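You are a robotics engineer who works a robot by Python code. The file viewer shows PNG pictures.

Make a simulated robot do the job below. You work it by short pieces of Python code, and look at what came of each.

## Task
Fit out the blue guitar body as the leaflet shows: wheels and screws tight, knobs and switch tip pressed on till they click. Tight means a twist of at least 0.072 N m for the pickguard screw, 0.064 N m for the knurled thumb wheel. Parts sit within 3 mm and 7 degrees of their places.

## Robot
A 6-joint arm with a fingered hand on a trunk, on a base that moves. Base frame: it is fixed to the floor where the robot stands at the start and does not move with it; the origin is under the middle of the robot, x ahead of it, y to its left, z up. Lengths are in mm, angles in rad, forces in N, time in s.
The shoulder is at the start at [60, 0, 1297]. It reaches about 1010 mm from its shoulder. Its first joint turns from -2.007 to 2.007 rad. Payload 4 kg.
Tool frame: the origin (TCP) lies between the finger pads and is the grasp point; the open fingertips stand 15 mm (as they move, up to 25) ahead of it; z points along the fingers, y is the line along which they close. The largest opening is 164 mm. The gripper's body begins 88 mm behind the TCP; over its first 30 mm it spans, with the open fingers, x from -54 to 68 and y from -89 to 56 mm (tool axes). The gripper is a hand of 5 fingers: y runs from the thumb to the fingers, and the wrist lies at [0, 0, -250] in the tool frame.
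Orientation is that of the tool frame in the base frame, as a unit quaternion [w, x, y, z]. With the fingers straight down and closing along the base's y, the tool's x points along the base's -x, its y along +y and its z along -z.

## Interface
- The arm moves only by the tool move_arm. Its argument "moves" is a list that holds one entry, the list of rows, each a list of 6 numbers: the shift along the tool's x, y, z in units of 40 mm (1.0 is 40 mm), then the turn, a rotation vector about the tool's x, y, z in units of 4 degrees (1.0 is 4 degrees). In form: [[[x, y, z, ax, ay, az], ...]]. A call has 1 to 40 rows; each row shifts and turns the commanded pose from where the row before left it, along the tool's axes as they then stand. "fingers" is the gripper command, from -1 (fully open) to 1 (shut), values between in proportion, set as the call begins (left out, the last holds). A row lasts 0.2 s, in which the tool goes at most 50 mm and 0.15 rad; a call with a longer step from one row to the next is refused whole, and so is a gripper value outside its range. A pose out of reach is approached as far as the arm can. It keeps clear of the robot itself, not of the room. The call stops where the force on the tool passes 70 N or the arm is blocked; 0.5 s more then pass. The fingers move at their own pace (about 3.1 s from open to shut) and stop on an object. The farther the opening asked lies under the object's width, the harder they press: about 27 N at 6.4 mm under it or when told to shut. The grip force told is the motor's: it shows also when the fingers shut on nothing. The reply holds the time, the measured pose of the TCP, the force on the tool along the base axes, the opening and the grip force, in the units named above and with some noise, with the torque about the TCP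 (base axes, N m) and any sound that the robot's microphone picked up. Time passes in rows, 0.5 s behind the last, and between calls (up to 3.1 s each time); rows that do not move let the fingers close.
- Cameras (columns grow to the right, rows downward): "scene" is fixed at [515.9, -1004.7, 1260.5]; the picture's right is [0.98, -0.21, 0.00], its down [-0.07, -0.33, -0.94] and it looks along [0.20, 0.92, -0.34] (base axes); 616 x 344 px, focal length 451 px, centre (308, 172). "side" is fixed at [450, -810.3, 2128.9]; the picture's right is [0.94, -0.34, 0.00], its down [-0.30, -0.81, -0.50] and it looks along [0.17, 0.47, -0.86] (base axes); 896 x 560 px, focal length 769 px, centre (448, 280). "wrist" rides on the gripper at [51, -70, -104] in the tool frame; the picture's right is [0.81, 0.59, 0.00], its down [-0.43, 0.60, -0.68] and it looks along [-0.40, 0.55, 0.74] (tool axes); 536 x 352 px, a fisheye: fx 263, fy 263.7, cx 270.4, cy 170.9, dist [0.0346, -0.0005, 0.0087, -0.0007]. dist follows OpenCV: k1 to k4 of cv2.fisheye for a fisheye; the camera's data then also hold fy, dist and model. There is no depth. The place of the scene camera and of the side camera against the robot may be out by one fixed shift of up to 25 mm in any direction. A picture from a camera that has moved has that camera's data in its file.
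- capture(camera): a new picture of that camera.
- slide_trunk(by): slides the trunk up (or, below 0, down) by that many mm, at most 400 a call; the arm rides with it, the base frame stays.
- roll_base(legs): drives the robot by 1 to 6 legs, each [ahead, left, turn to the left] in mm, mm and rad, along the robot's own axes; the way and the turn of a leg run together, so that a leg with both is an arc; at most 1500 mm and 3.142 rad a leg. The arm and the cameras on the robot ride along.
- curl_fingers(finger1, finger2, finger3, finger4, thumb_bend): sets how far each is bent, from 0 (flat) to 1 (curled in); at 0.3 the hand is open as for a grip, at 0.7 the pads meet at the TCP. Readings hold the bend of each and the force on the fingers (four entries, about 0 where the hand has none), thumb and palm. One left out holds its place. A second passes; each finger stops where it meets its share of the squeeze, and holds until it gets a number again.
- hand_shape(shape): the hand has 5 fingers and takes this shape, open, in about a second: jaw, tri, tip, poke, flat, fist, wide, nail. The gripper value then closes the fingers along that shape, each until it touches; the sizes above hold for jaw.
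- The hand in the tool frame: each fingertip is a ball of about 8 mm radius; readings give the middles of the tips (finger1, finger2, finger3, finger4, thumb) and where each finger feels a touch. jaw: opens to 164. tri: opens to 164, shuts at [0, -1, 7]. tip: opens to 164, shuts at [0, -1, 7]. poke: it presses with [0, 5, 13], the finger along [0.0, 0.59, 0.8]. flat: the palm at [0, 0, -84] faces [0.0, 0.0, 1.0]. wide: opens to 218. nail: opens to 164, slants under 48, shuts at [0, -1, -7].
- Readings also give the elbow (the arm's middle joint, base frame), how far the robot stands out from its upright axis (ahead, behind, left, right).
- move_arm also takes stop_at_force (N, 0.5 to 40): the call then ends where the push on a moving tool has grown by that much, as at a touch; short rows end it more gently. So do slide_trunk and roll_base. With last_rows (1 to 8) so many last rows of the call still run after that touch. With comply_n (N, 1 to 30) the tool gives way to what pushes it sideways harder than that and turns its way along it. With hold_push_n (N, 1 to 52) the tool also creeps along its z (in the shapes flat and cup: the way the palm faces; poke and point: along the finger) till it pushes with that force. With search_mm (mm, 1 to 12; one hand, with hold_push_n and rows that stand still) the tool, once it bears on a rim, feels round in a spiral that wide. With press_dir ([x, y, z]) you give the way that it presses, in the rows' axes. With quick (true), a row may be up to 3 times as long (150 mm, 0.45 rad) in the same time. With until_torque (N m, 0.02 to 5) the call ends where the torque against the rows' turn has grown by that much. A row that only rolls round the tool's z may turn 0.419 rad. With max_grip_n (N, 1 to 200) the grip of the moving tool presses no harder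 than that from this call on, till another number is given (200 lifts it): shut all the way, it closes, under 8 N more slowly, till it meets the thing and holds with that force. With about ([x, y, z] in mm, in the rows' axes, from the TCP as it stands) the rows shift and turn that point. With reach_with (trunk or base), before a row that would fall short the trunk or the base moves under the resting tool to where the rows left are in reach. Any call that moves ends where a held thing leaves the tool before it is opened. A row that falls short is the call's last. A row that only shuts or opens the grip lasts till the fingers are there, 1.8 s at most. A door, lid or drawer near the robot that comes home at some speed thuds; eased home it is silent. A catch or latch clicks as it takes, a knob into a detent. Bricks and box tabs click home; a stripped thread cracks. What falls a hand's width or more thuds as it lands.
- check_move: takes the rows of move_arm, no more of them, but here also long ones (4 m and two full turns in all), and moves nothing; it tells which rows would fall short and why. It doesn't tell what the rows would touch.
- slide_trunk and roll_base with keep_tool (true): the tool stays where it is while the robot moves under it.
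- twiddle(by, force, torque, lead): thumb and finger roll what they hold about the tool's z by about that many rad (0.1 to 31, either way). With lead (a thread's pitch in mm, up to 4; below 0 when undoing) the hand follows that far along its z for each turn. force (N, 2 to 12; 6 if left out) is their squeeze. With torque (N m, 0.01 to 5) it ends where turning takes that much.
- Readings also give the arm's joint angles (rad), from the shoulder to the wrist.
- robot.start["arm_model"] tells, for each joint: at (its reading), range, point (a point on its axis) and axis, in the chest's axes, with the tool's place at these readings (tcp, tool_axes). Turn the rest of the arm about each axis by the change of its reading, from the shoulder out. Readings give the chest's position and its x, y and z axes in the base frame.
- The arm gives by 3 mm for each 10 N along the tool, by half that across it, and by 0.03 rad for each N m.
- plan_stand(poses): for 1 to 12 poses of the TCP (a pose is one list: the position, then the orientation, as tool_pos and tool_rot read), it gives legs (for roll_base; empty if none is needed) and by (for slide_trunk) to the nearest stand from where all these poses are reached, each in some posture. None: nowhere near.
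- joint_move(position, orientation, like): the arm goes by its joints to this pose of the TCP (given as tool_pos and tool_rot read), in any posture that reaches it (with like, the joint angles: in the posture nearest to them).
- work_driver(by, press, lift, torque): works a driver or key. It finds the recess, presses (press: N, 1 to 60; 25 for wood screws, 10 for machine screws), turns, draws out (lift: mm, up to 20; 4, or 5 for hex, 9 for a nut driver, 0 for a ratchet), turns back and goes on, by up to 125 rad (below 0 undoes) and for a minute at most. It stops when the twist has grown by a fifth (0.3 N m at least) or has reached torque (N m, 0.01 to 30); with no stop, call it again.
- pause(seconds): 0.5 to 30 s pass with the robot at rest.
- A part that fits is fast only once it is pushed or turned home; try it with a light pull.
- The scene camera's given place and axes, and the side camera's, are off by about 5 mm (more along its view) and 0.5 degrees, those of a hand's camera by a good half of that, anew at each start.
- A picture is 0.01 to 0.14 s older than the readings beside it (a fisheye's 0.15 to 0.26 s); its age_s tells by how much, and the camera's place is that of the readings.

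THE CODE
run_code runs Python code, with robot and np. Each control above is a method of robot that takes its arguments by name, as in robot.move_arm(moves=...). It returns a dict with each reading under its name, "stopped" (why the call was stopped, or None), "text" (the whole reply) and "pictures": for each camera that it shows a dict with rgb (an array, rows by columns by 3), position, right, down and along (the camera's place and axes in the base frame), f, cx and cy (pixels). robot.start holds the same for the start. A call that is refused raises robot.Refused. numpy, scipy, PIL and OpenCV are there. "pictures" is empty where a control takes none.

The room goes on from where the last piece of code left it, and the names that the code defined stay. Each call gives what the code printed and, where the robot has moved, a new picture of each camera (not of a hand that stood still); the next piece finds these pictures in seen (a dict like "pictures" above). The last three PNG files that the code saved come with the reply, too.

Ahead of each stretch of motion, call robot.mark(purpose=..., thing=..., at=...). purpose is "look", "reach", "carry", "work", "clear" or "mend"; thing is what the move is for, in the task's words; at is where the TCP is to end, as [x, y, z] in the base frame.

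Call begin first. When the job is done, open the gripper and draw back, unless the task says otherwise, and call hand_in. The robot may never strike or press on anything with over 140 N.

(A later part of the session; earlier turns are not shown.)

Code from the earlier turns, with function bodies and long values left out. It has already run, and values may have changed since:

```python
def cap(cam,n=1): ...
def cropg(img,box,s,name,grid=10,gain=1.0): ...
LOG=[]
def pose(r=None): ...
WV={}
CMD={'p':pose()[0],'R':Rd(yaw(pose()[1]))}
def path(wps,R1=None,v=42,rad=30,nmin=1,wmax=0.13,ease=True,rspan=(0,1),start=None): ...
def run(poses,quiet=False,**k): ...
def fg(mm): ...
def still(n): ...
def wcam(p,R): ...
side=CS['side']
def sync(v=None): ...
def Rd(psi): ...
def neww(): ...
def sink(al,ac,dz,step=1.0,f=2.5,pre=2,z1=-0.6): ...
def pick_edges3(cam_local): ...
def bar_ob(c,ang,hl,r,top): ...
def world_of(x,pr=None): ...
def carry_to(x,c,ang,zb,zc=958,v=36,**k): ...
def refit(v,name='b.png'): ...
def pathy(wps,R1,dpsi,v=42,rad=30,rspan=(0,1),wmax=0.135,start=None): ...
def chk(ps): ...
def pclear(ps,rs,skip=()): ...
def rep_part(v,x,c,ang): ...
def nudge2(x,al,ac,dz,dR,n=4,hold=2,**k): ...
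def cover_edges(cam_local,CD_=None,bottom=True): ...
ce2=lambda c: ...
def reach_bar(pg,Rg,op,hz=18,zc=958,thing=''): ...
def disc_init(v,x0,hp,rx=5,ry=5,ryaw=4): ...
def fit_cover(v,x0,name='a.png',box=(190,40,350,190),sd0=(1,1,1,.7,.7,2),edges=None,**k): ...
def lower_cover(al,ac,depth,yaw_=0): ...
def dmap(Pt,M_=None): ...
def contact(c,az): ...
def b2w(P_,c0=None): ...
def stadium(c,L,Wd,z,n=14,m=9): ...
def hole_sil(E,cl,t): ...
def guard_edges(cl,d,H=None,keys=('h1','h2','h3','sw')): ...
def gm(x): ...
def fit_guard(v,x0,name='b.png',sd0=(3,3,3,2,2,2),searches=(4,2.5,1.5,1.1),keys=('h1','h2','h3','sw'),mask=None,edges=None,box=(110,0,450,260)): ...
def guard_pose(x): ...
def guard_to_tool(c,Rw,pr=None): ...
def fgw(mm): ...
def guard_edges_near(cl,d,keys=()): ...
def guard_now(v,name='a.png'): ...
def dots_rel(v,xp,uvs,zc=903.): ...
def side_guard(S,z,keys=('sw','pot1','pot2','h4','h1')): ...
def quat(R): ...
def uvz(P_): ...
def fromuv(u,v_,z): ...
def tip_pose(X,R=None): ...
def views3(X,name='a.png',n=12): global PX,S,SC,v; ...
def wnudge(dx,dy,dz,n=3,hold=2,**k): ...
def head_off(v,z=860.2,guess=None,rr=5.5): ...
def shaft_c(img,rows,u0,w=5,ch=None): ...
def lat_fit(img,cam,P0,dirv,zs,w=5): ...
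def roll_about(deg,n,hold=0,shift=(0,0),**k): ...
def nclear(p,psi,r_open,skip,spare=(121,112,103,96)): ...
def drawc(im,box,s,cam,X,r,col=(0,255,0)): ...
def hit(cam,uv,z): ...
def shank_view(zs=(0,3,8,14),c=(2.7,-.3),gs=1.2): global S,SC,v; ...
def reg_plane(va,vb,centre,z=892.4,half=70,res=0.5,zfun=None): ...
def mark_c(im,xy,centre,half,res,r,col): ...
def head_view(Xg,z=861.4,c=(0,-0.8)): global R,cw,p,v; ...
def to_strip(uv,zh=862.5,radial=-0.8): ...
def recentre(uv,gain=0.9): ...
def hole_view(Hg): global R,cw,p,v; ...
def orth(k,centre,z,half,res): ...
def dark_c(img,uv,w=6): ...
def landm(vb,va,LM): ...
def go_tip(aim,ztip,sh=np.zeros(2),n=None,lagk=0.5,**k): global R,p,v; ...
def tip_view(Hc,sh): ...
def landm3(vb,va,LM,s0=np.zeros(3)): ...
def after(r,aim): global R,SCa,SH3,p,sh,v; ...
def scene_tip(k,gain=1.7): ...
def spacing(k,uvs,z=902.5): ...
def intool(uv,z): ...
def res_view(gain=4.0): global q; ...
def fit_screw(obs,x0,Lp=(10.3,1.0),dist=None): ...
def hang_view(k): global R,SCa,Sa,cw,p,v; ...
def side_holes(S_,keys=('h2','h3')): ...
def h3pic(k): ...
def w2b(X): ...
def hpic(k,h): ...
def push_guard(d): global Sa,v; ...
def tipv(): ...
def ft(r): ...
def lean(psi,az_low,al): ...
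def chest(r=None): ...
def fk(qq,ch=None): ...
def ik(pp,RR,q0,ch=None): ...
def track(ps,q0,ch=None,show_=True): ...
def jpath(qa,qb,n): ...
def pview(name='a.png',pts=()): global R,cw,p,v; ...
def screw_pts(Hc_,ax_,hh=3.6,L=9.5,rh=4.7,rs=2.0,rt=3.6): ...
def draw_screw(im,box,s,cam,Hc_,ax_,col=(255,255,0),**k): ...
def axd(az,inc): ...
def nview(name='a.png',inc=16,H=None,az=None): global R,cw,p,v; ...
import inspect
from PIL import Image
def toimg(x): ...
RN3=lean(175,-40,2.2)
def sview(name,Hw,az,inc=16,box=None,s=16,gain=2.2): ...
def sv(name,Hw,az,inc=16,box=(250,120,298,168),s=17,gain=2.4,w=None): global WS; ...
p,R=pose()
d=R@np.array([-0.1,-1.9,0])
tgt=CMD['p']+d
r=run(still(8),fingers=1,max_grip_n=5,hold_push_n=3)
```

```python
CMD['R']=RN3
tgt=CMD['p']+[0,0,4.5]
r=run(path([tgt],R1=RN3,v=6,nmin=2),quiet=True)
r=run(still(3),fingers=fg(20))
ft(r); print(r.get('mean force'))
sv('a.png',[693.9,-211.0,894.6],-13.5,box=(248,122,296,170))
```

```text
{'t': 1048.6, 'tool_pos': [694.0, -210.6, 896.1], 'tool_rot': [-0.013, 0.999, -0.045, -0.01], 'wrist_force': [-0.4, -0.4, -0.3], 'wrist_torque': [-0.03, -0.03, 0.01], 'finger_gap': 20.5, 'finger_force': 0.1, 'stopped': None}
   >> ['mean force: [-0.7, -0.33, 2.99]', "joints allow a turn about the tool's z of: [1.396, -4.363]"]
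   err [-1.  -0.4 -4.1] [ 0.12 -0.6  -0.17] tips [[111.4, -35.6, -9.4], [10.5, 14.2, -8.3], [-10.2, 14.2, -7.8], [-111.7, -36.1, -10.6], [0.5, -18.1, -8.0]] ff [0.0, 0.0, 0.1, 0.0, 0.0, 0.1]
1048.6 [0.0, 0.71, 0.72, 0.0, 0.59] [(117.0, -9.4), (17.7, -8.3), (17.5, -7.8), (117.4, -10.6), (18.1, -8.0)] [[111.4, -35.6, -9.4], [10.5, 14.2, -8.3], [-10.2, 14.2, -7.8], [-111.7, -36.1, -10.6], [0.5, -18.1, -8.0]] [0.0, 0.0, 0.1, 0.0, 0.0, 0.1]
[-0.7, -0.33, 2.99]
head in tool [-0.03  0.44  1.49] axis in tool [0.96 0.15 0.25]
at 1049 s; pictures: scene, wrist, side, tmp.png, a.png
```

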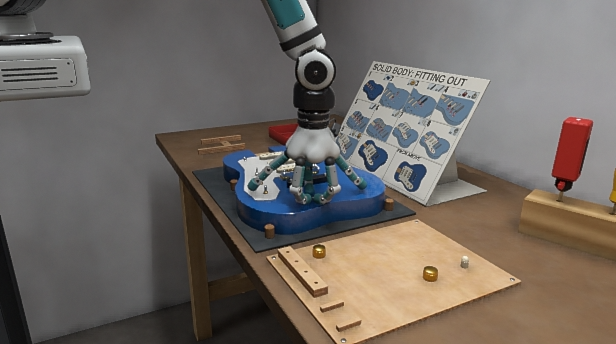

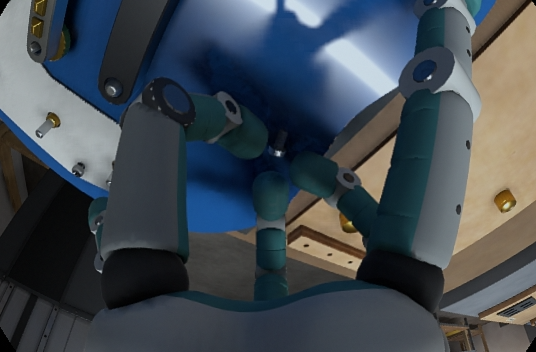

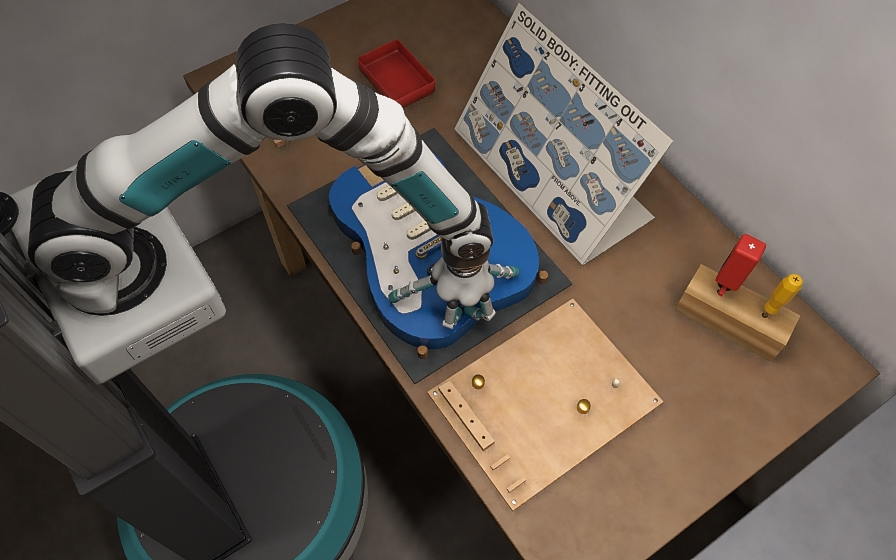

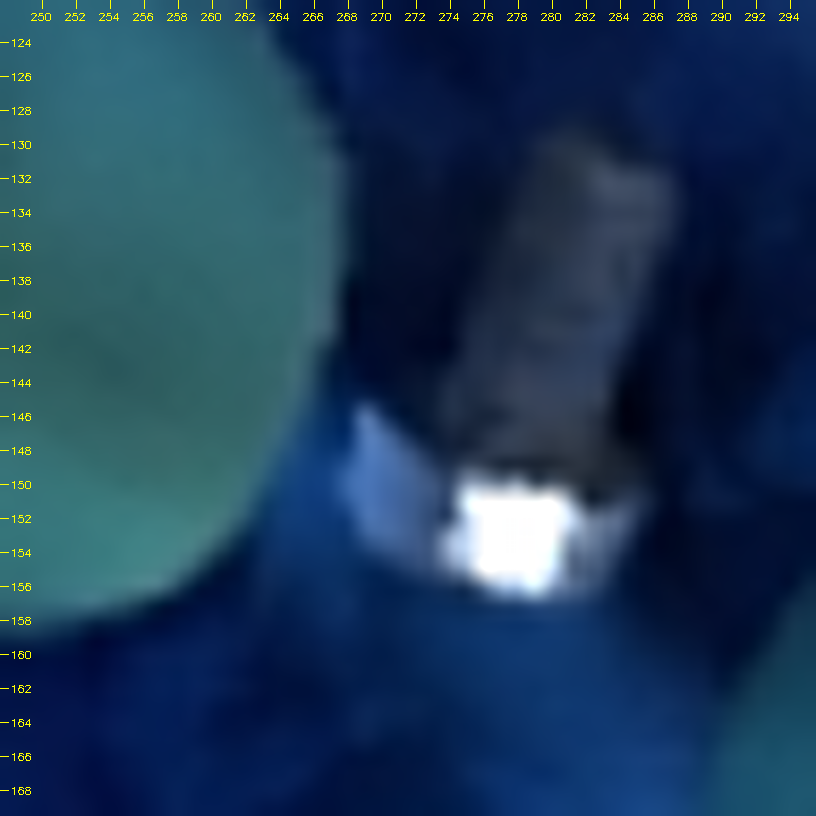

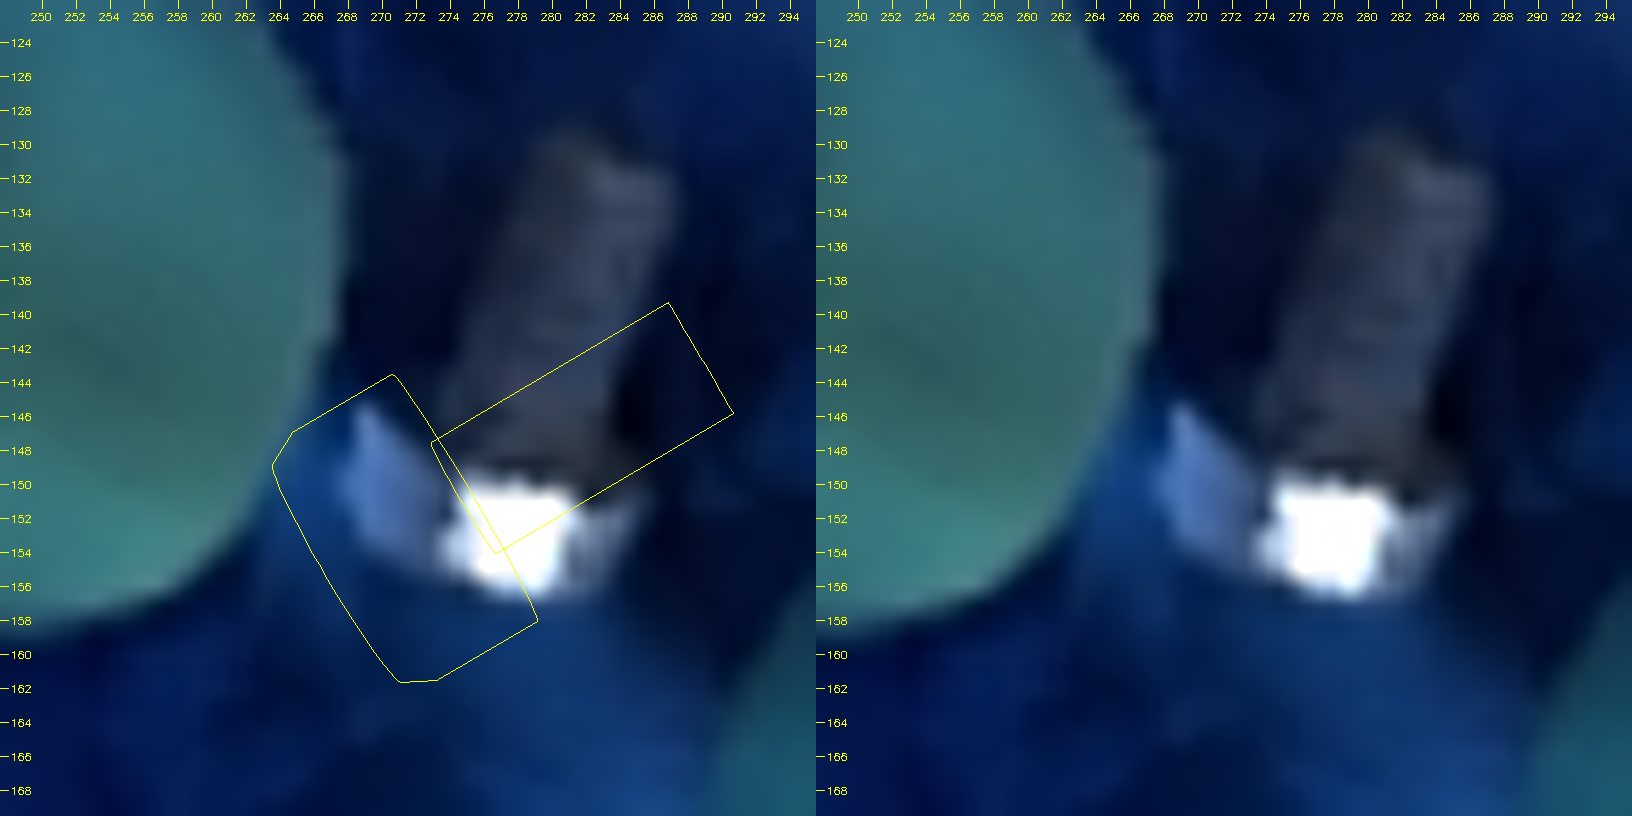

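```python
for l_ in LOG:
    if l_.get('shape')=='nail' and 'bend' in l_:
        t_=l_['fingertips']
        print(l_['t'],'z',l_['tool_pos'][2],'gap',l_['finger_gap'],'F',l_['finger_force'],l_['bend'],[(round(float(np.hypot(t[0],t[1])),1),round(t[2],1)) for t in t_],l_['finger forces'],l_.get('touch'))
```

```text
892.9 gap 5.7 F 0.1 [0.0, 0.74, 0.74, 0.0, 0.63] [(118.7, -11.2), (10.9, -6.8), (12.1, -7.5), (118.5, -11.1), (11.5, -7.6)] [0.0, 1.1, 0.0, 0.1, 0.0, 0.0] [None, [4.6, 7.5, -2.9], None, None, None]
866.8 z 891.9 gap 6.7 F 0.1 [0.0, 0.74, 0.74, 0.0, 0.63] [(118.7, -11.2), (11.0, -8.4), (12.0, -7.3), (118.5, -11.1), (11.5, -7.6)] [0.0, 2.9, 2.6, 0.0, 0.3, 0.1] [None, [3.5, 8.8, -3.1], [-3.4, 10.0, -2.6], None, None]
868.1 z 940.6 gap 5.9 F 0.1 [0.0, 0.74, 0.73, 0.0, 0.63] [(118.7, -11.2), (11.5, -7.1), (11.7, -8.0), (118.5, -11.1), (11.5, -7.6)] [0.0, 0.0, 0.0, 0.0, 0.0, 0.0] None
890.1 z 948.2 gap 163.3 F 0.1 [0.0, 0.31, 0.31, 0.0, 0.31] [(118.7, -11.1), (86.6, 8.1), (88.3, 8.1), (118.5, -11.1), (90.5, 6.6)] [0.1, 0.0, 0.0, 0.0, 0.1, 0.0] None
894.4 z 866.9 gap 17.0 F 0.1 [0.0, 0.72, 0.72, 0.0, 0.6] [(118.5, -11.1), (16.7, -6.5), (16.9, -6.3), (118.5, -11.1), (16.8, -6.9)] [0.1, 0.0, 0.0, 0.0, 0.1, 0.0] None
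895.5 z 860.1 gap 16.6 F 0.0 [0.0, 0.72, 0.72, 0.0, 0.6] [(118.5, -11.1), (16.7, -7.0), (16.9, -6.3), (118.5, -11.1), (16.8, -6.9)] [0.0, 1.4, 0.6, 0.0, 1.5, 0.0] [None, [10.3, 13.1, -0.7], [-10.2, 13.5, 0.1], None, [-0.2, -16.0, 0.5]]
896.3 z 860.0 gap 17.3 F 0.1 [0.0, 0.72, 0.72, 0.0, 0.6] [(118.5, -11.1), (17.0, -8.0), (16.9, -6.3), (118.5, -11.1), (15.2, -7.9)] [0.1, 0.3, 1.1, 0.0, 1.5, 0.0] [None, None, [-9.8, 13.0, -0.3], None, [0.3, -15.7, 0.2]]
897.4 z 859.8 gap 17.7 F 0.0 [0.0, 0.72, 0.72, 0.0, 0.6] [(118.5, -11.1), (17.2, -8.0), (15.9, -7.8), (118.5, -11.1), (15.2, -7.9)] [0.1, 0.4, 0.5, 0.0, 1.4, 0.0] [None, [9.4, 13.6, -0.2], [-9.0, 13.2, -0.1], None, [0.8, -16.9, 0.0]]
899.1 z 861.7 gap 2.9 F 5.1 [0.16, 0.74, 0.75, 0.17, 0.62] [(106.1, -1.1), (8.3, -7.2), (8.4, -7.2), (103.8, -0.3), (11.9, -8.2)] [0.0, 0.1, 0.0, 0.0, 6.4, 0.0] [None, None, None, None, [0.8, -6.0, -1.1]]
901.5 z 860.1 gap 16.4 F 0.0 [0.0, 0.72, 0.72, 0.0, 0.6] [(117.6, -10.7), (16.2, -8.0), (16.2, -8.6), (118.5, -10.7), (16.3, -8.1)] [0.1, 1.2, 0.5, 0.0, 1.3, 0.0] [None, [10.4, 12.5, 0.2], [-8.8, 13.6, 0.2], None, [0.2, -16.1, 0.0]]
903.2 z 860.1 gap 4.4 F 4.8 [0.17, 0.74, 0.76, 0.15, 0.63] [(106.0, -0.6), (10.9, -7.1), (6.6, -7.6), (107.4, -1.0), (11.2, -7.8)] [0.1, 5.8, 1.6, 0.0, 4.8, 0.0] [None, [4.7, 4.4, -0.9], [1.5, 2.9, -2.0], None, [2.7, -6.1, -1.8]]
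907.8 z 924.4 gap 3.8 F 5.2 [0.23, 0.74, 0.76, 0.19, 0.63] [(98.2, 3.4), (10.4, -6.9), (6.4, -9.3), (101.8, 1.2), (10.7, -7.4)] [0.0, 4.1, 1.1, 0.0, 3.9, 0.0] [None, [4.8, 2.7, -0.6], [1.1, 3.8, -3.7], None, [2.5, -6.9, -0.3]]
909.3 z 906.2 gap 3.8 F 4.8 [0.23, 0.74, 0.76, 0.19, 0.63] [(98.2, 3.4), (10.4, -6.9), (6.4, -9.3), (101.8, 1.2), (10.7, -7.4)] [0.0, 4.3, 1.2, 0.0, 3.8, 0.0] [None, [4.9, 2.6, -1.3], [1.1, 4.2, -3.7], None, [2.7, -5.3, -0.1]]
910.3 z 904.3 gap 3.8 F 4.9 [0.23, 0.74, 0.76, 0.19, 0.63] [(98.2, 3.4), (10.4, -6.9), (6.4, -9.3), (101.8, 1.2), (10.7, -7.4)] [0.1, 4.3, 1.1, 0.0, 4.0, 0.0] [None, [4.6, 3.0, -0.2], [1.6, 3.3, -4.4], None, [1.9, -5.8, -0.1]]
911.8 z 902.6 gap 3.5 F 4.9 [0.23, 0.74, 0.76, 0.19, 0.63] [(98.2, 3.4), (10.4, -6.9), (7.3, -8.2), (101.8, 1.2), (10.7, -7.4)] [1.0, 4.4, 0.6, 0.0, 4.3, 0.1] [[93.9, -30.2, 8.8], [5.5, 2.4, -1.3], [0.9, 3.4, -2.8], None, [2.8, -5.7, -0.6]]
913.4 z 897.6 gap 3.2 F 4.9 [0.22, 0.74, 0.75, 0.16, 0.63] [(99.2, 1.5), (10.4, -6.8), (7.3, -8.2), (106.9, -2.8), (10.7, -7.4)] [0.3, 4.8, 1.5, 0.1, 3.2, 0.0] [None, [4.8, 2.9, -1.3], [1.4, 4.2, -3.3], None, [3.6, -6.2, -0.4]]
916.1 z 923.3 gap 15.0 F 0.1 [0.0, 0.72, 0.72, 0.0, 0.6] [(118.1, -11.1), (15.8, -6.2), (14.5, -8.1), (118.6, -10.4), (15.2, -7.6)] [0.0, 0.0, 0.0, 0.0, 0.0, 0.0] None
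920.3 z 863.7 gap 17.6 F 0.1 [0.0, 0.72, 0.72, 0.0, 0.6] [(118.2, -10.6), (17.3, -8.2), (17.2, -8.4), (118.6, -10.4), (15.6, -8.2)] [0.1, 0.0, 0.0, 0.0, 0.1, 0.1] None
921.4 z 860.7 gap 17.6 F 0.1 [0.0, 0.72, 0.72, 0.0, 0.6] [(118.2, -10.6), (17.3, -8.2), (17.2, -8.4), (118.6, -10.4), (15.6, -8.2)] [0.0, 0.0, 0.0, 0.0, 0.1, 0.0] None
922.3 z 860.1 gap 18.3 F 0.0 [0.0, 0.72, 0.72, 0.0, 0.6] [(118.2, -10.6), (16.6, -8.7), (17.2, -8.4), (118.6, -10.4), (15.6, -8.2)] [0.1, 1.6, 0.1, 0.0, 1.4, 0.1] [None, [10.5, 12.6, -0.1], None, None, [0.4, -16.0, 0.1]]
924.0 z 860.2 gap 5.5 F 3.4 [0.13, 0.74, 0.75, 0.13, 0.62] [(110.2, -4.5), (11.0, -6.8), (6.9, -8.0), (108.7, -3.2), (10.4, -7.4)] [0.1, 0.0, 0.0, 0.0, 2.7, 0.1] [None, None, None, None, [2.9, -6.0, -2.3]]
925.7 z 871.4 gap 0.0 F 3.0 [0.0, 0.73, 0.74, 0.0, 0.65] [(118.1, -11.9), (8.4, -2.5), (6.7, -3.6), (115.8, -7.9), (8.7, -6.0)] [0.1, 0.1, 0.0, 0.1, 0.1, 0.0] None
927.2 z 860.0 gap 17.1 F 0.0 [0.0, 0.72, 0.72, 0.0, 0.6] [(118.6, -10.3), (15.8, -7.5), (16.2, -7.3), (117.7, -9.7), (17.5, -6.6)] [0.0, 0.4, 1.2, 0.0, 0.4, 0.1] [None, [8.6, 13.1, 0.6], [-10.2, 12.9, -0.2], None, [4.0, -12.4, 0.1]]
928.1 z 859.7 gap 17.8 F 0.2 [0.0, 0.72, 0.72, 0.0, 0.6] [(118.6, -10.3), (16.5, -8.0), (17.6, -7.8), (117.7, -9.7), (14.7, -8.5)] [0.0, 1.2, 0.3, 0.1, 2.3, 0.0] [None, [9.9, 13.0, 0.2], [-10.3, 14.2, 0.0], None, [1.9, -12.5, -0.4]]
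929.2 z 860.2 gap 16.8 F 0.0 [0.0, 0.72, 0.72, 0.0, 0.6] [(118.6, -10.3), (16.5, -8.0), (16.3, -7.5), (117.7, -9.7), (15.5, -7.1)] [0.1, 1.1, 0.8, 0.0, 1.6, 0.0] [None, [9.9, 13.0, 0.2], [-8.6, 13.0, 0.3], None, [0.4, -16.6, -0.3]]
931.1 z 860.4 gap 5.3 F 5.4 [0.18, 0.74, 0.76, 0.18, 0.63] [(105.1, -0.1), (10.7, -6.6), (7.6, -8.8), (105.5, -0.4), (11.3, -7.8)] [0.0, 5.2, 1.0, 0.0, 5.6, 0.0] [None, [4.9, 2.8, -2.4], [-0.1, 2.5, -4.0], None, [3.5, -6.4, -2.9]]
934.3 z 944.7 gap 0.3 F 4.4 [0.08, 0.74, 0.74, 0.0, 0.65] [(114.0, -7.4), (6.7, -4.3), (6.5, -3.9), (117.5, -10.1), (8.3, -6.2)] [0.1, 0.0, 0.1, 0.0, 0.1, 0.1] None
1029.1 z 952.8 gap 163.6 F 0.1 [0.0, 0.32, 0.35, 0.14, 0.31] [(119.1, -11.2), (85.1, 9.2), (80.2, 10.0), (108.9, -3.3), (92.1, 5.8)] [0.1, 0.0, 0.1, 0.1, 0.1, 0.0] None
1032.6 z 902.8 gap 21.2 F 0.1 [0.0, 0.71, 0.71, 0.09, 0.59] [(117.4, -10.4), (17.9, -7.9), (19.2, -8.0), (113.7, -5.9), (17.7, -8.6)] [0.0, 0.0, 0.0, 0.0, 0.1, 0.0] None
1033.7 z 892.7 gap 21.3 F 0.1 [0.0, 0.71, 0.71, 0.09, 0.59] [(117.4, -10.4), (17.9, -7.9), (19.2, -8.0), (113.7, -5.9), (17.7, -8.6)] [0.0, 0.0, 0.0, 0.1, 0.1, 0.0] None
1034.8 z 889.4 gap 21.5 F 0.1 [0.0, 0.71, 0.71, 0.09, 0.59] [(117.4, -10.4), (17.9, -7.9), (19.2, -8.0), (113.7, -5.9), (17.7, -8.6)] [0.0, 2.3, 0.6, 0.0, 0.6, 0.0] [None, [11.6, 14.6, -1.1], [-7.8, 14.1, 0.0], None, [3.2, -14.9, 0.2]]
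1037.0 z 889.7 gap 5.1 F 0.0 [0.21, 0.74, 0.75, 0.18, 0.95] [(101.4, 0.8), (11.7, -9.4), (7.4, -8.9), (104.0, -0.2), (9.4, -9.7)] [0.0, 0.0, 0.1, 0.2, 0.0, 0.1] None
1037.9 z 889.7 gap 24.9 F 0.1 [0.0, 0.72, 0.69, 0.0, 0.59] [(118.6, -10.8), (18.1, -8.7), (22.8, -7.7), (115.8, -9.1), (19.5, -8.4)] [0.0, 1.8, 0.0, 0.1, 1.0, 0.0] [None, [11.3, 14.2, -1.6], None, None, [4.0, -13.5, -0.1]]
1041.0 z 902.0 gap 19.9 F 0.0 [0.0, 0.71, 0.71, 0.0, 0.59] [(118.5, -12.3), (18.3, -6.7), (17.9, -8.4), (118.2, -11.1), (17.7, -6.8)] [0.0, 0.0, 0.0, 0.1, 0.1, 0.0] None
1042.0 z 891.5 gap 20.0 F 0.0 [0.0, 0.71, 0.71, 0.0, 0.59] [(118.5, -12.3), (18.9, -7.5), (17.9, -8.4), (118.2, -11.1), (17.7, -6.8)] [0.0, 1.5, 0.0, 0.0, 0.0, 0.0] [None, [10.8, 14.0, -0.2], None, None, None]
1043.2 z 888.7 gap 20.4 F 0.1 [0.0, 0.71, 0.71, 0.0, 0.59] [(118.5, -12.3), (17.7, -7.9), (17.9, -8.4), (118.2, -11.1), (17.7, -6.8)] [0.0, 2.9, 0.1, 0.1, 0.7, 0.0] [None, [11.3, 14.3, -0.2], None, None, [4.1, -13.7, -0.2]]
1045.3 z 895.7 gap 3.2 F 5.1 [0.17, 0.75, 0.75, 0.2, 0.93] [(106.3, -1.7), (8.7, -9.3), (9.2, -8.2), (101.7, 0.9), (7.3, -9.1)] [0.1, 0.5, 0.5, 0.3, 0.2, 0.0] [None, [0.0, 5.1, -2.1], [-1.6, 4.5, -2.5], None, None]
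1046.4 z 896.5 gap 1.8 F 5.3 [0.2, 0.75, 0.75, 0.22, 0.93] [(102.6, 0.8), (9.2, -8.2), (8.6, -7.6), (100.0, 2.4), (5.9, -9.0)] [5.4, 1.3, 1.3, 1.0, 2.0, 0.1] [[105.4, -30.6, 4.7], [1.7, 3.4, -5.0], [-1.2, 3.9, -3.1], [-103.4, -28.6, 6.3], [-1.4, -2.9, -5.6]]
1048.6 z 896.1 gap 20.5 F 0.1 [0.0, 0.71, 0.72, 0.0, 0.59] [(117.0, -9.4), (17.7, -8.3), (17.5, -7.8), (117.4, -10.6), (18.1, -8.0)] [0.0, 0.0, 0.1, 0.0, 0.0, 0.1] None
at 1049 s; pictures: none, as the robot has not moved
```

```python
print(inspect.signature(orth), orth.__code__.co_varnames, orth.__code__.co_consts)
print(len(WV), type(WV[-1]), (WV[-1].keys() if isinstance(WV[-1],dict) else [type(a) for a in WV[-1]]))
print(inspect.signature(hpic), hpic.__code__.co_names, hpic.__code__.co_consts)
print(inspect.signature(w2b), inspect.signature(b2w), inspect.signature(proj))
for k in ['Sa','SS','S3','Sb','SG','S_now','Sx']:
    v=globals()[k]; print(k,type(v), list(v.keys())[:12] if isinstance(v,dict) else len(v))
```

```text
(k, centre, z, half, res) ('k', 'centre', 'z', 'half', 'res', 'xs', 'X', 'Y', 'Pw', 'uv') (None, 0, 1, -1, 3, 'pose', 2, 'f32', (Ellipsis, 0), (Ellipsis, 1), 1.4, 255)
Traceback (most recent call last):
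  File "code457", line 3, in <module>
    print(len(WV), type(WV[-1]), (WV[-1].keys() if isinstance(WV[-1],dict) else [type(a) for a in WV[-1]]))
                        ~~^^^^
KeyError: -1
at 1049 s; pictures: none, as the robot has not moved
```

```python
ks=list(WV.keys()); print(len(ks), ks[-60:])
for k in ks[-70:]:
    v=WV[k]
    try: print(k, np.round(v['pose'][0]), round(np.degrees(np.arctan2(v['pose'][1][1,1],v['pose'][1][0,1]))-90))
    except Exception as e: print(k,e)
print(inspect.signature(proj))
for k in ['Sa','SS','S3','Sb','SG','S_now','Sx']:
    v=globals()[k]; print(k,type(v), list(v.keys())[:12] if isinstance(v,dict) else len(v))
```

```text
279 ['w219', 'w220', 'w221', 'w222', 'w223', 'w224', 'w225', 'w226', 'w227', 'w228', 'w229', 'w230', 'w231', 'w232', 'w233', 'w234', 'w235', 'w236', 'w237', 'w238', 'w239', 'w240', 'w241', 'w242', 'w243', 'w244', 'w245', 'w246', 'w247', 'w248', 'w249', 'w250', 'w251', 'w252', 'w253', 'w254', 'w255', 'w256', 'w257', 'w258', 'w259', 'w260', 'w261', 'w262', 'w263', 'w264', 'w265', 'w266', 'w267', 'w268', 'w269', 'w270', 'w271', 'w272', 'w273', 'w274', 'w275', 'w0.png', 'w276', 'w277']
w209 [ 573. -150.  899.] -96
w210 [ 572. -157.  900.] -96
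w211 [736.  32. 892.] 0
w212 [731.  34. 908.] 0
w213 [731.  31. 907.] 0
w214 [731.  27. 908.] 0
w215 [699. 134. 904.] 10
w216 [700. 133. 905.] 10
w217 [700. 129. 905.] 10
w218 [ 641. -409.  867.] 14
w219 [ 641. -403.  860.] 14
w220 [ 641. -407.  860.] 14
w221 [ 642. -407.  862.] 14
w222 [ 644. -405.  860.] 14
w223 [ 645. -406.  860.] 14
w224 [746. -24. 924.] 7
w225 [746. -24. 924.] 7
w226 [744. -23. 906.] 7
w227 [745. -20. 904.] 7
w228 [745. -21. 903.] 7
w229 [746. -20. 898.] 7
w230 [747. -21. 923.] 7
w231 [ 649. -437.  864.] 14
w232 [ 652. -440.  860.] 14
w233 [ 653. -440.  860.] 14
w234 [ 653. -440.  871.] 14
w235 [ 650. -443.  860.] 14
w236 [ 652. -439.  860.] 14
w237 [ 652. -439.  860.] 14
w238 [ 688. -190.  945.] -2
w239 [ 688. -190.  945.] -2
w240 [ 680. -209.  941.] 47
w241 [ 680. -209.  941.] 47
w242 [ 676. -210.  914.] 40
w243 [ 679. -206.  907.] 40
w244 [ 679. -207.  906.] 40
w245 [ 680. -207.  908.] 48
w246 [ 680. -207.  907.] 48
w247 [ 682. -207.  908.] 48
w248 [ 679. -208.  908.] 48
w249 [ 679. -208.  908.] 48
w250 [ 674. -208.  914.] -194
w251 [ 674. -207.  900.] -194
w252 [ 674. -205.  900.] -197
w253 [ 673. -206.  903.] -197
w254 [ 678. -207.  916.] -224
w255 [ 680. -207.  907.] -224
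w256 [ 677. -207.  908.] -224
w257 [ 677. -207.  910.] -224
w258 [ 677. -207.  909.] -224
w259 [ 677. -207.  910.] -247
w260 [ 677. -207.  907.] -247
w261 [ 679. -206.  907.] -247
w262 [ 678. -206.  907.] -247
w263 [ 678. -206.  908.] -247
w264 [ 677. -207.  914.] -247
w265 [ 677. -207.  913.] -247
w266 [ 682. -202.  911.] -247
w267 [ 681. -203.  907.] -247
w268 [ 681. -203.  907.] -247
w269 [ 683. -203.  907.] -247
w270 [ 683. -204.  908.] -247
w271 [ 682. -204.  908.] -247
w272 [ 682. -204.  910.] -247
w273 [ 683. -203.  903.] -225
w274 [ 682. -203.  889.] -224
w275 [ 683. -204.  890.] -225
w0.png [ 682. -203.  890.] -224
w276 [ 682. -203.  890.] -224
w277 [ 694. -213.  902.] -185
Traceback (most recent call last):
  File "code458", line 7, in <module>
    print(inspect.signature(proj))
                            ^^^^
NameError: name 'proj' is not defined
at 1049 s; pictures: none, as the robot has not moved
```

```python
import cv2
from PIL import ImageDraw
def plan(img,cam,centre,z,half,res=0.12,gain=1.3,grid=10,pts=()):
    xs=np.arange(-half,half,res)
    X,Y=np.meshgrid(centre[0]+xs,centre[1]-xs)
    Pw=np.stack([X,Y,np.full_like(X,z)],-1).reshape(-1,3)
    uv=np.asarray(cam.proj(Pw))[:,:2].reshape(X.shape+(2,)).astype(np.float32)
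    o=cv2.remap(np.asarray(img,np.float32),uv[...,0],uv[...,1],cv2.INTER_CUBIC)
    im=Image.fromarray(np.clip(o*gain,0,255).astype(np.uint8)); d=ImageDraw.Draw(im)
    f=lambda x,y:((x-centre[0]+half)/res,(centre[1]+half-y)/res)
    for g in np.arange(np.ceil((centre[0]-half)/grid)*grid,centre[0]+half,grid):
        u,_=f(g,0); d.line([(u,0),(u,8)],fill=(255,255,0)); d.text((u-8,10),str(int(g)),fill=(255,255,0))
    for g in np.arange(np.ceil((centre[1]-half)/grid)*grid,centre[1]+half,grid):
        _,v=f(0,g); d.line([(0,v),(8,v)],fill=(255,255,0)); d.text((10,v-5),str(int(g)),fill=(255,255,0))
    for q_ in pts:
        u,v=f(q_[0],q_[1]); rr=(q_[2] if len(q_)>2 else 1)/res
        d.ellipse([u-rr,v-rr,u+rr,v+rr],outline=(255,0,0))
    return np.array(im)
for k in ks[150:212]:
    v=WV[k]
    pp=v['pose'][0]
    if np.hypot(pp[0]-716,pp[1]-97)<110: print(k,np.round(pp),round(np.degrees(np.arctan2(v['pose'][1][1,1],v['pose'][1][0,1]))-90))
a=plan(WV['w215']['f32'],wcam(*WV['w215']['pose']),(716,97),892.4,50,gain=1.0)
b=plan(WV['w213']['f32'],wcam(*WV['w213']['pose']),(716,97),892.4,50,gain=1.0)
Image.fromarray(np.hstack([a,b])).save('a.png')
Sn=cap('side',6)
c=plan(Sn['f32'],side,(700,-50),890.1,230,res=0.5,grid=20,gain=1.2,pts=[(715.8,97,3),(697,-211,4)])
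Image.fromarray(c).save('b.png')
```

```text
w150 [676.  12. 900.] 58
w194 [717.  98. 919.] -17
w195 [717.  97. 908.] -17
w196 [714.  98. 908.] -17
w197 [714. 101. 904.] -17
w198 [714.  98. 905.] -17
w199 [715.  98. 904.] -17
w200 [716.  97. 904.] -17
w201 [714.  99. 903.] -17
w202 [717.  96. 902.] -17
w203 [717.  93. 903.] -17
w204 [717.  93. 930.] -17
w211 [736.  32. 892.] 0
at 1049 s; pictures: a.png, b.png
```

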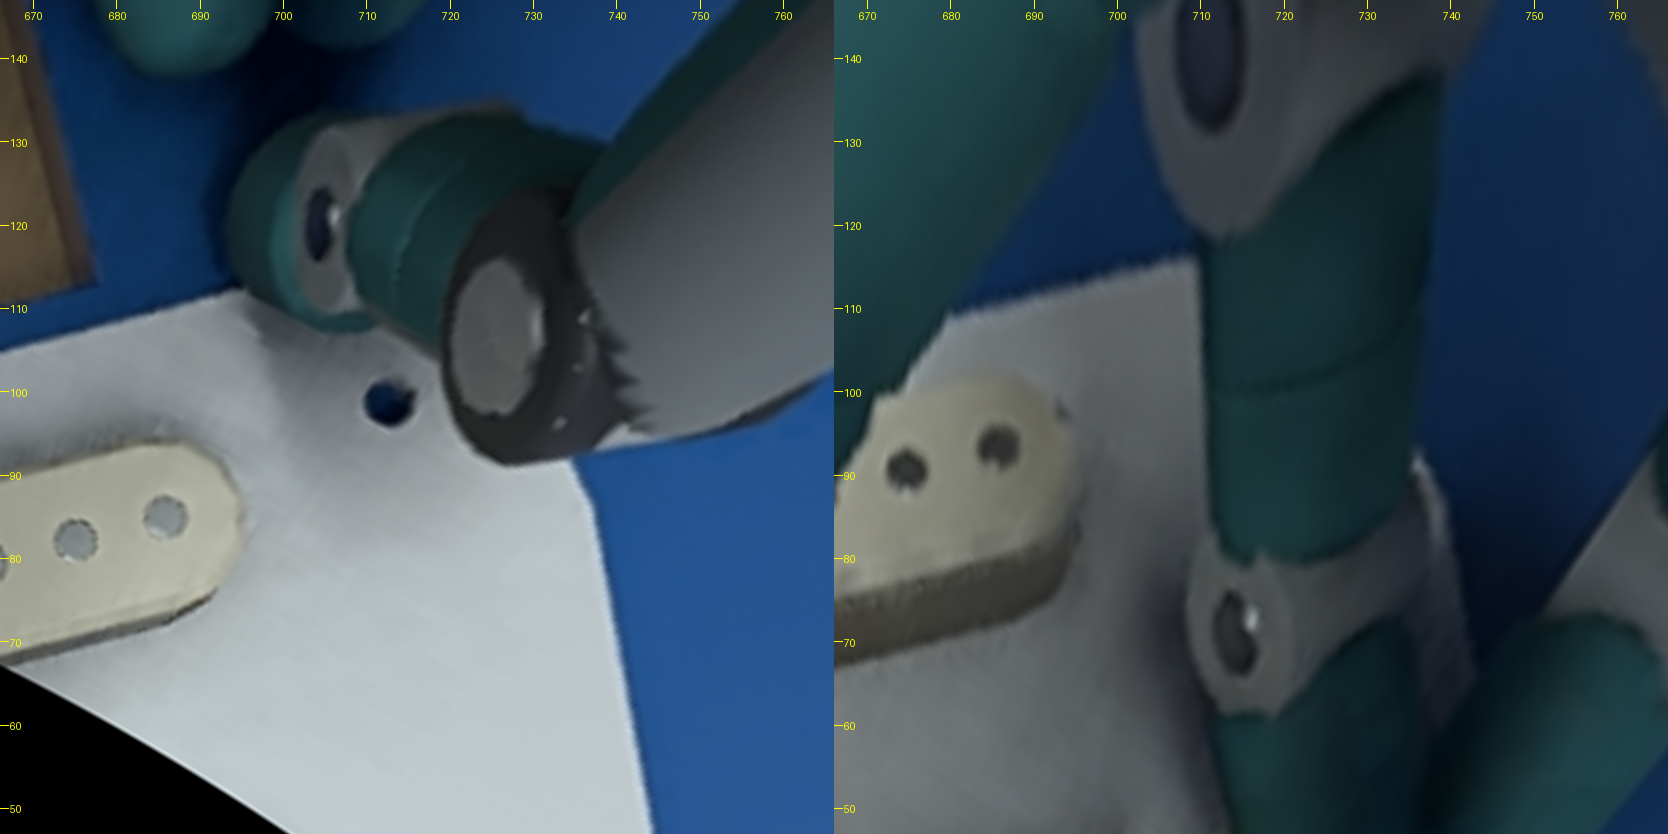

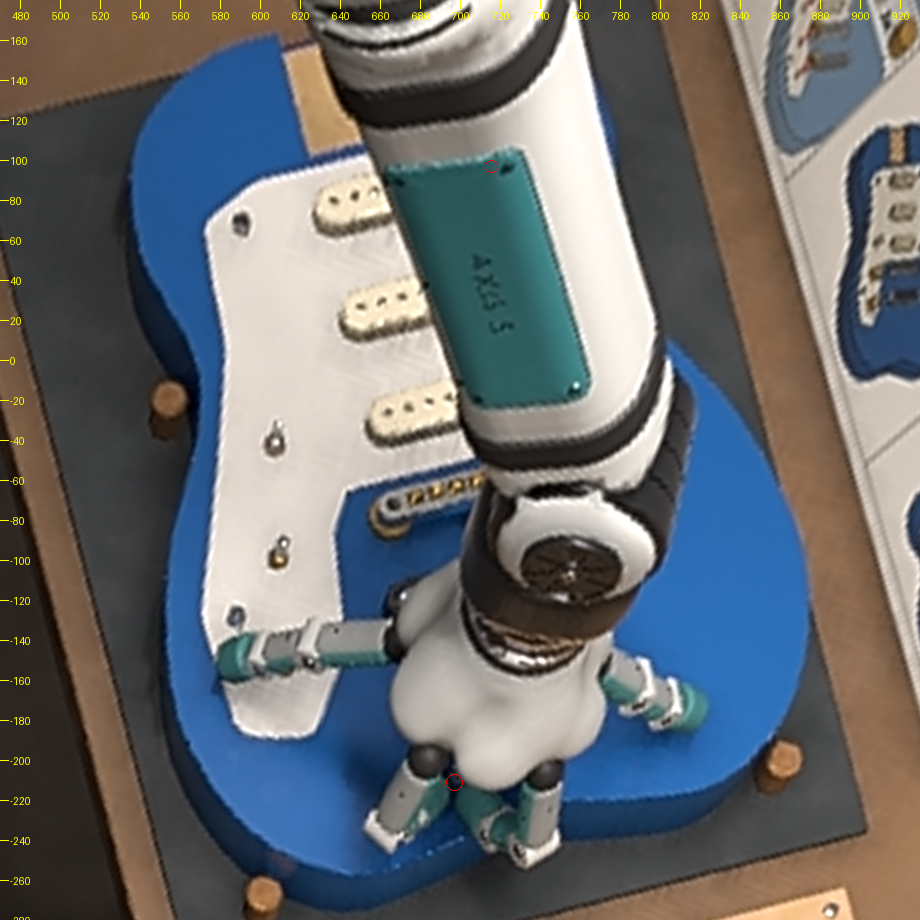

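```python
sv('a.png',[697.0,-211.2,894.6],30,box=(254,122,302,170))
h2=np.array([715.0,97.5,892.4])
for psi in range(0,360,10):
    hd=np.array([np.cos(np.radians(psi)),np.sin(np.radians(psi)),0])
    print(psi,[nclear(h2+hd*d_+[0,0,z_],psi,r_,('body',),spare=(118,110)) for d_,z_,r_ in [(8,0.5,16),(0,2.5,16)]])
```

```text
head in tool [3.07 0.36 1.43] axis in tool [ 0.79 -0.55  0.27]
0 [((15.1, 'pk2'), (-7.0, 'pk1')), ((7.7, 'pk1'), (0.5, 'pk1'))]
10 [((17.1, 'pk1'), (-1.5, 'pk1')), ((10.5, 'pk1'), (3.6, 'pk1'))]
20 [((15.0, 'pk1'), (-0.4, 'pk2')), ((8.5, 'pk1'), (2.5, 'pk2'))]
30 [((12.0, 'pk1'), (-12.9, 'pk2')), ((5.5, 'pk1'), (-10.9, 'pk2'))]
40 [((8.2, 'pk1'), (-11.3, 'pk2')), ((1.8, 'pk1'), (-8.3, 'pk2'))]
50 [((3.7, 'pk1'), (-3.1, 'pk2')), ((-2.7, 'pk1'), (1.5, 'pk3'))]
60 [((-1.4, 'pk1'), (-3.9, 'pk3')), ((-7.1, 'pk1'), (-5.1, 'pk3'))]
70 [((-6.8, 'pk1'), (-7.1, 'pk3')), ((-7.9, 'pk1'), (-9.5, 'pk3'))]
80 [((-9.0, 'pk1'), (2.4, 'pk3')), ((-8.7, 'pk1'), (-1.2, 'pk3'))]
90 [((-9.2, 'pk1'), (5.6, 'sc3')), ((-8.7, 'pk1'), (-0.1, 'sc3'))]
100 [((-9.9, 'pk1'), (22.6, 'sc3')), ((-7.9, 'pk1'), (19.2, 'sc3'))]
110 [((-9.4, 'pk1'), (41.3, 'sc3')), ((-5.8, 'pk1'), (38.3, 'sc3'))]
120 [((-7.9, 'pk1'), (59.0, 'sc3')), ((-1.8, 'pk1'), (56.8, 'sc3'))]
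130 [((-3.5, 'pk1'), (73.4, 'pk2')), ((-6.3, 'pk1'), (75.1, 'sc3'))]
140 [((-5.7, 'pk1'), (79.6, 'pk1')), ((-7.9, 'pk1'), (75.6, 'pk1'))]
150 [((-9.9, 'pk1'), (74.5, 'pk1')), ((-8.7, 'pk1'), (71.0, 'pk1'))]
160 [((-10.7, 'pk1'), (67.1, 'pk1')), ((-8.7, 'pk1'), (64.1, 'pk1'))]
170 [((-10.7, 'pk1'), (56.7, 'pk1')), ((-7.9, 'pk1'), (54.6, 'pk1'))]
180 [((-10.7, 'pk1'), (43.5, 'pk1')), ((-6.6, 'pk1'), (42.3, 'pk1'))]
190 [((-8.7, 'pk1'), (30.0, 'pk1')), ((-2.3, 'pk1'), (28.1, 'pk1'))]
200 [((-4.2, 'pk1'), (17.0, 'pk1')), ((2.2, 'pk1'), (15.0, 'pk1'))]
210 [((-0.6, 'pk1'), (-2.6, 'sc1')), ((5.9, 'pk1'), (3.9, 'pk1'))]
220 [((3.2, 'pk1'), (3.3, 'sc1')), ((8.8, 'pk1'), (0.4, 'pk1'))]
230 [((2.3, 'pk1'), (12.7, 'pk2')), ((10.2, 'pk1'), (7.4, 'pk1'))]
240 [((-0.6, 'pk1'), (-4.4, 'pk2')), ((7.4, 'pk1'), (-4.5, 'pk2'))]
250 [((-4.0, 'pk1'), (-9.8, 'pk2')), ((4.0, 'pk1'), (-10.9, 'pk2'))]
260 [((-8.0, 'pk1'), (1.5, 'pk2')), ((-0.0, 'pk1'), (-4.2, 'pk2'))]
270 [((-9.9, 'pk1'), (-7.1, 'pk3')), ((-4.5, 'pk1'), (-2.7, 'pk3'))]
280 [((-10.5, 'pk1'), (-12.9, 'pk3')), ((-7.9, 'pk1'), (-5.7, 'pk3'))]
290 [((-9.9, 'pk1'), (-11.5, 'pk3')), ((-8.3, 'pk1'), (-8.3, 'pk3'))]
300 [((-9.9, 'pk1'), (-6.6, 'sc3')), ((-8.7, 'pk1'), (-3.8, 'sc3'))]
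310 [((-6.9, 'pk1'), (8.7, 'sc3')), ((-8.1, 'pk1'), (7.2, 'sc3'))]
320 [((-1.4, 'pk1'), (28.4, 'sc3')), ((-7.8, 'pk1'), (27.2, 'sc3'))]
330 [((3.9, 'pk1'), (27.6, 'pk1')), ((-4.0, 'pk1'), (33.8, 'pk1'))]
340 [((8.4, 'pk1'), (13.8, 'pk1')), ((0.5, 'pk1'), (20.0, 'pk1'))]
350 [((10.6, 'pk2'), (0.2, 'pk1')), ((4.4, 'pk1'), (7.8, 'pk1'))]
at 1049 s; pictures: tmp.png, a.png
```

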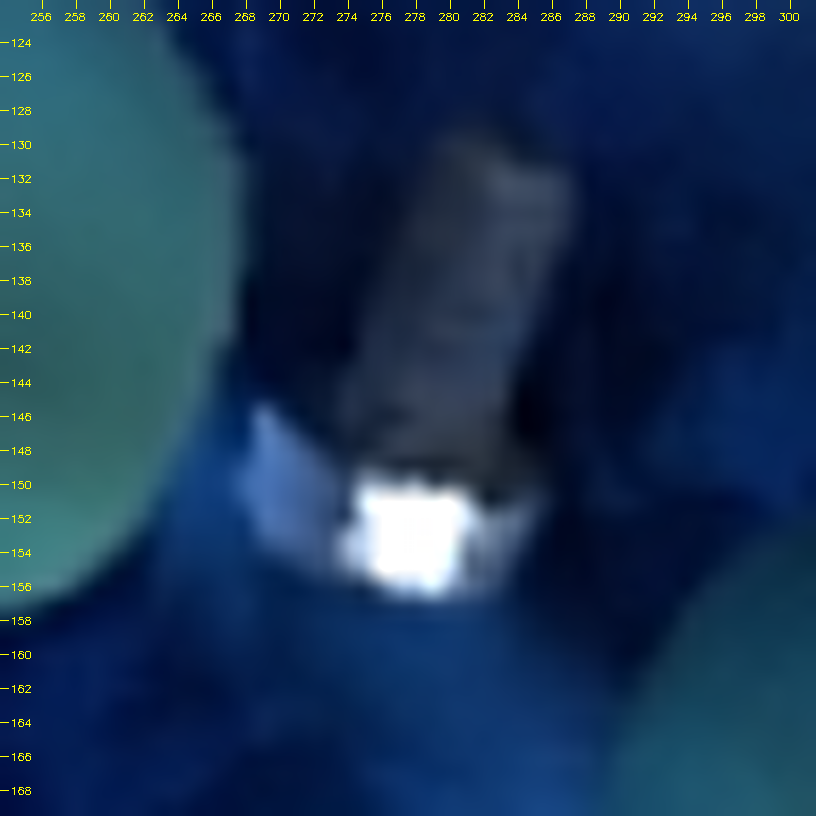

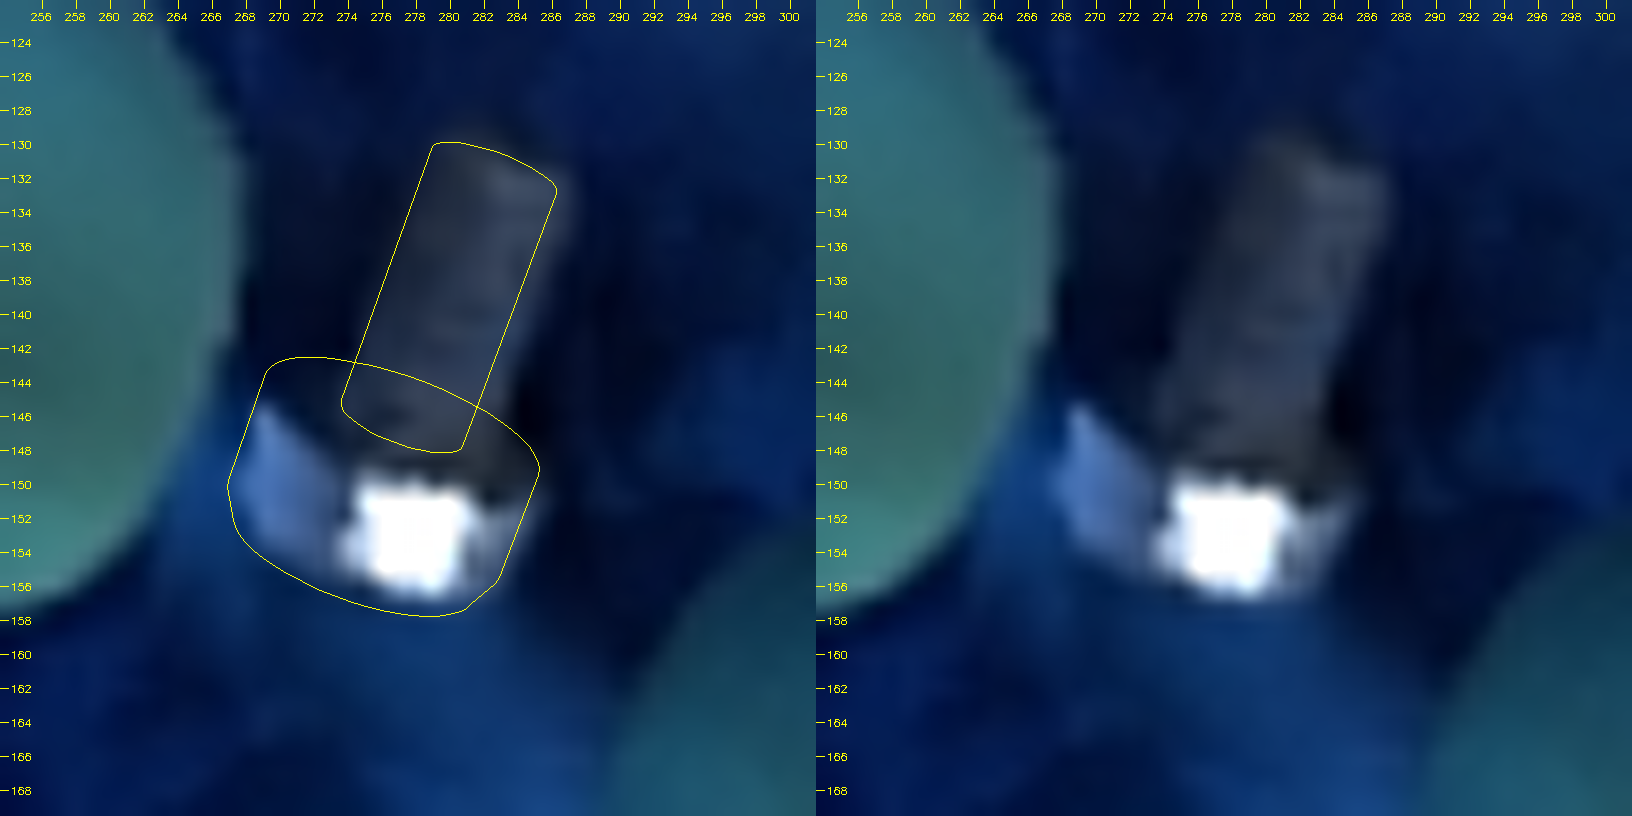

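```python
sync()
RN4=Rd(211)
Hc=np.array([697.3,-211.1,894.6])
aim=Hc-RN4@np.array([-0.3,0.3,0]); aim[2]=901.5
robot.mark(purpose='mend',thing='pickguard screw',at=[float(aim[0]),float(aim[1]),890.0])
p0=CMD['p'].copy(); print(p0)
ps=path([p0+[0,0,6],np.array([aim[0],aim[1],904.]),aim],R1=RN4,v=5,rad=3,rspan=(0.25,1),nmin=7)
for pp,RR in ps:
    psi=np.degrees(np.arctan2(RR[1,1],RR[0,1]))-90
    print(np.round(pp,1), round(psi%360,1), nclear(pp,psi,18,('body',),spare=(118,114)))
r=run(ps)
ft(r)
sv('a.png',Hc,30,box=(252,118,300,166))
```

```text
[ 694.  -210.6  896.1]
[ 694.  -210.6  896.5] 174.8 ((24.8, 'tailp'), (8.9, 'pot2p'))
[ 694.  -210.6  897.7] 174.8 ((25.7, 'tailp'), (9.6, 'pot2p'))
[ 694.  -210.6  899.3] 177.0 ((26.1, 'tailp'), (13.2, 'pot2p'))
[ 694.2 -210.6  900.9] 184.1 ((25.8, 'tailp'), (24.9, 'pot2p'))
[ 694.9 -210.6  902.4] 191.1 ((26.3, 'tailp'), (36.4, 'pot2p'))
[ 696.2 -210.7  903.3] 198.2 ((27.2, 'tailp'), (34.3, 'tailp'))
[ 697.4 -210.7  902.8] 205.3 ((27.8, 'tailp'), (21.8, 'tailp'))
[ 697.4 -210.7  901.8] 209.6 ((28.3, 'tailp'), (13.5, 'tailp'))
[ 697.4 -210.7  901.5] 211.0 ((28.5, 'tailp'), (10.7, 'tailp'))
{'t': 1050.9, 'tool_pos': [698.4, -209.7, 899.4], 'tool_rot': [0.0, 0.963, 0.268, -0.007], 'wrist_force': [0.2, 0.3, 0.1], 'wrist_torque': [-0.01, 0.0, -0.01], 'finger_gap': 20.5, 'finger_force': 0.1, 'stopped': None}
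   >> ["joints allow a turn about the tool's z of: [2.094, -3.84]"]
   err [ 1.    0.99 -2.1 ] [-0.21  0.77  0.1 ] tips [[111.4, -35.6, -9.4], [10.5, 14.2, -8.3], [-10.2, 14.2, -7.8], [-111.7, -36.1, -10.6], [0.5, -18.1, -8.0]] ff [0.0, 0.0, 0.0, 0.1, 0.0, 0.0]
1050.9 [0.0, 0.71, 0.72, 0.0, 0.59] [(117.0, -9.4), (17.7, -8.3), (17.5, -7.8), (117.4, -10.6), (18.1, -8.0)] [[111.4, -35.6, -9.4], [10.5, 14.2, -8.3], [-10.2, 14.2, -7.8], [-111.7, -36.1, -10.6], [0.5, -18.1, -8.0]] [0.0, 0.0, 0.0, 0.1, 0.0, 0.0]
head in tool [-1.6   0.65  4.82] axis in tool [0.96 0.02 0.26]
at 1051 s; pictures: scene, wrist, side, tmp.png, a.png
```

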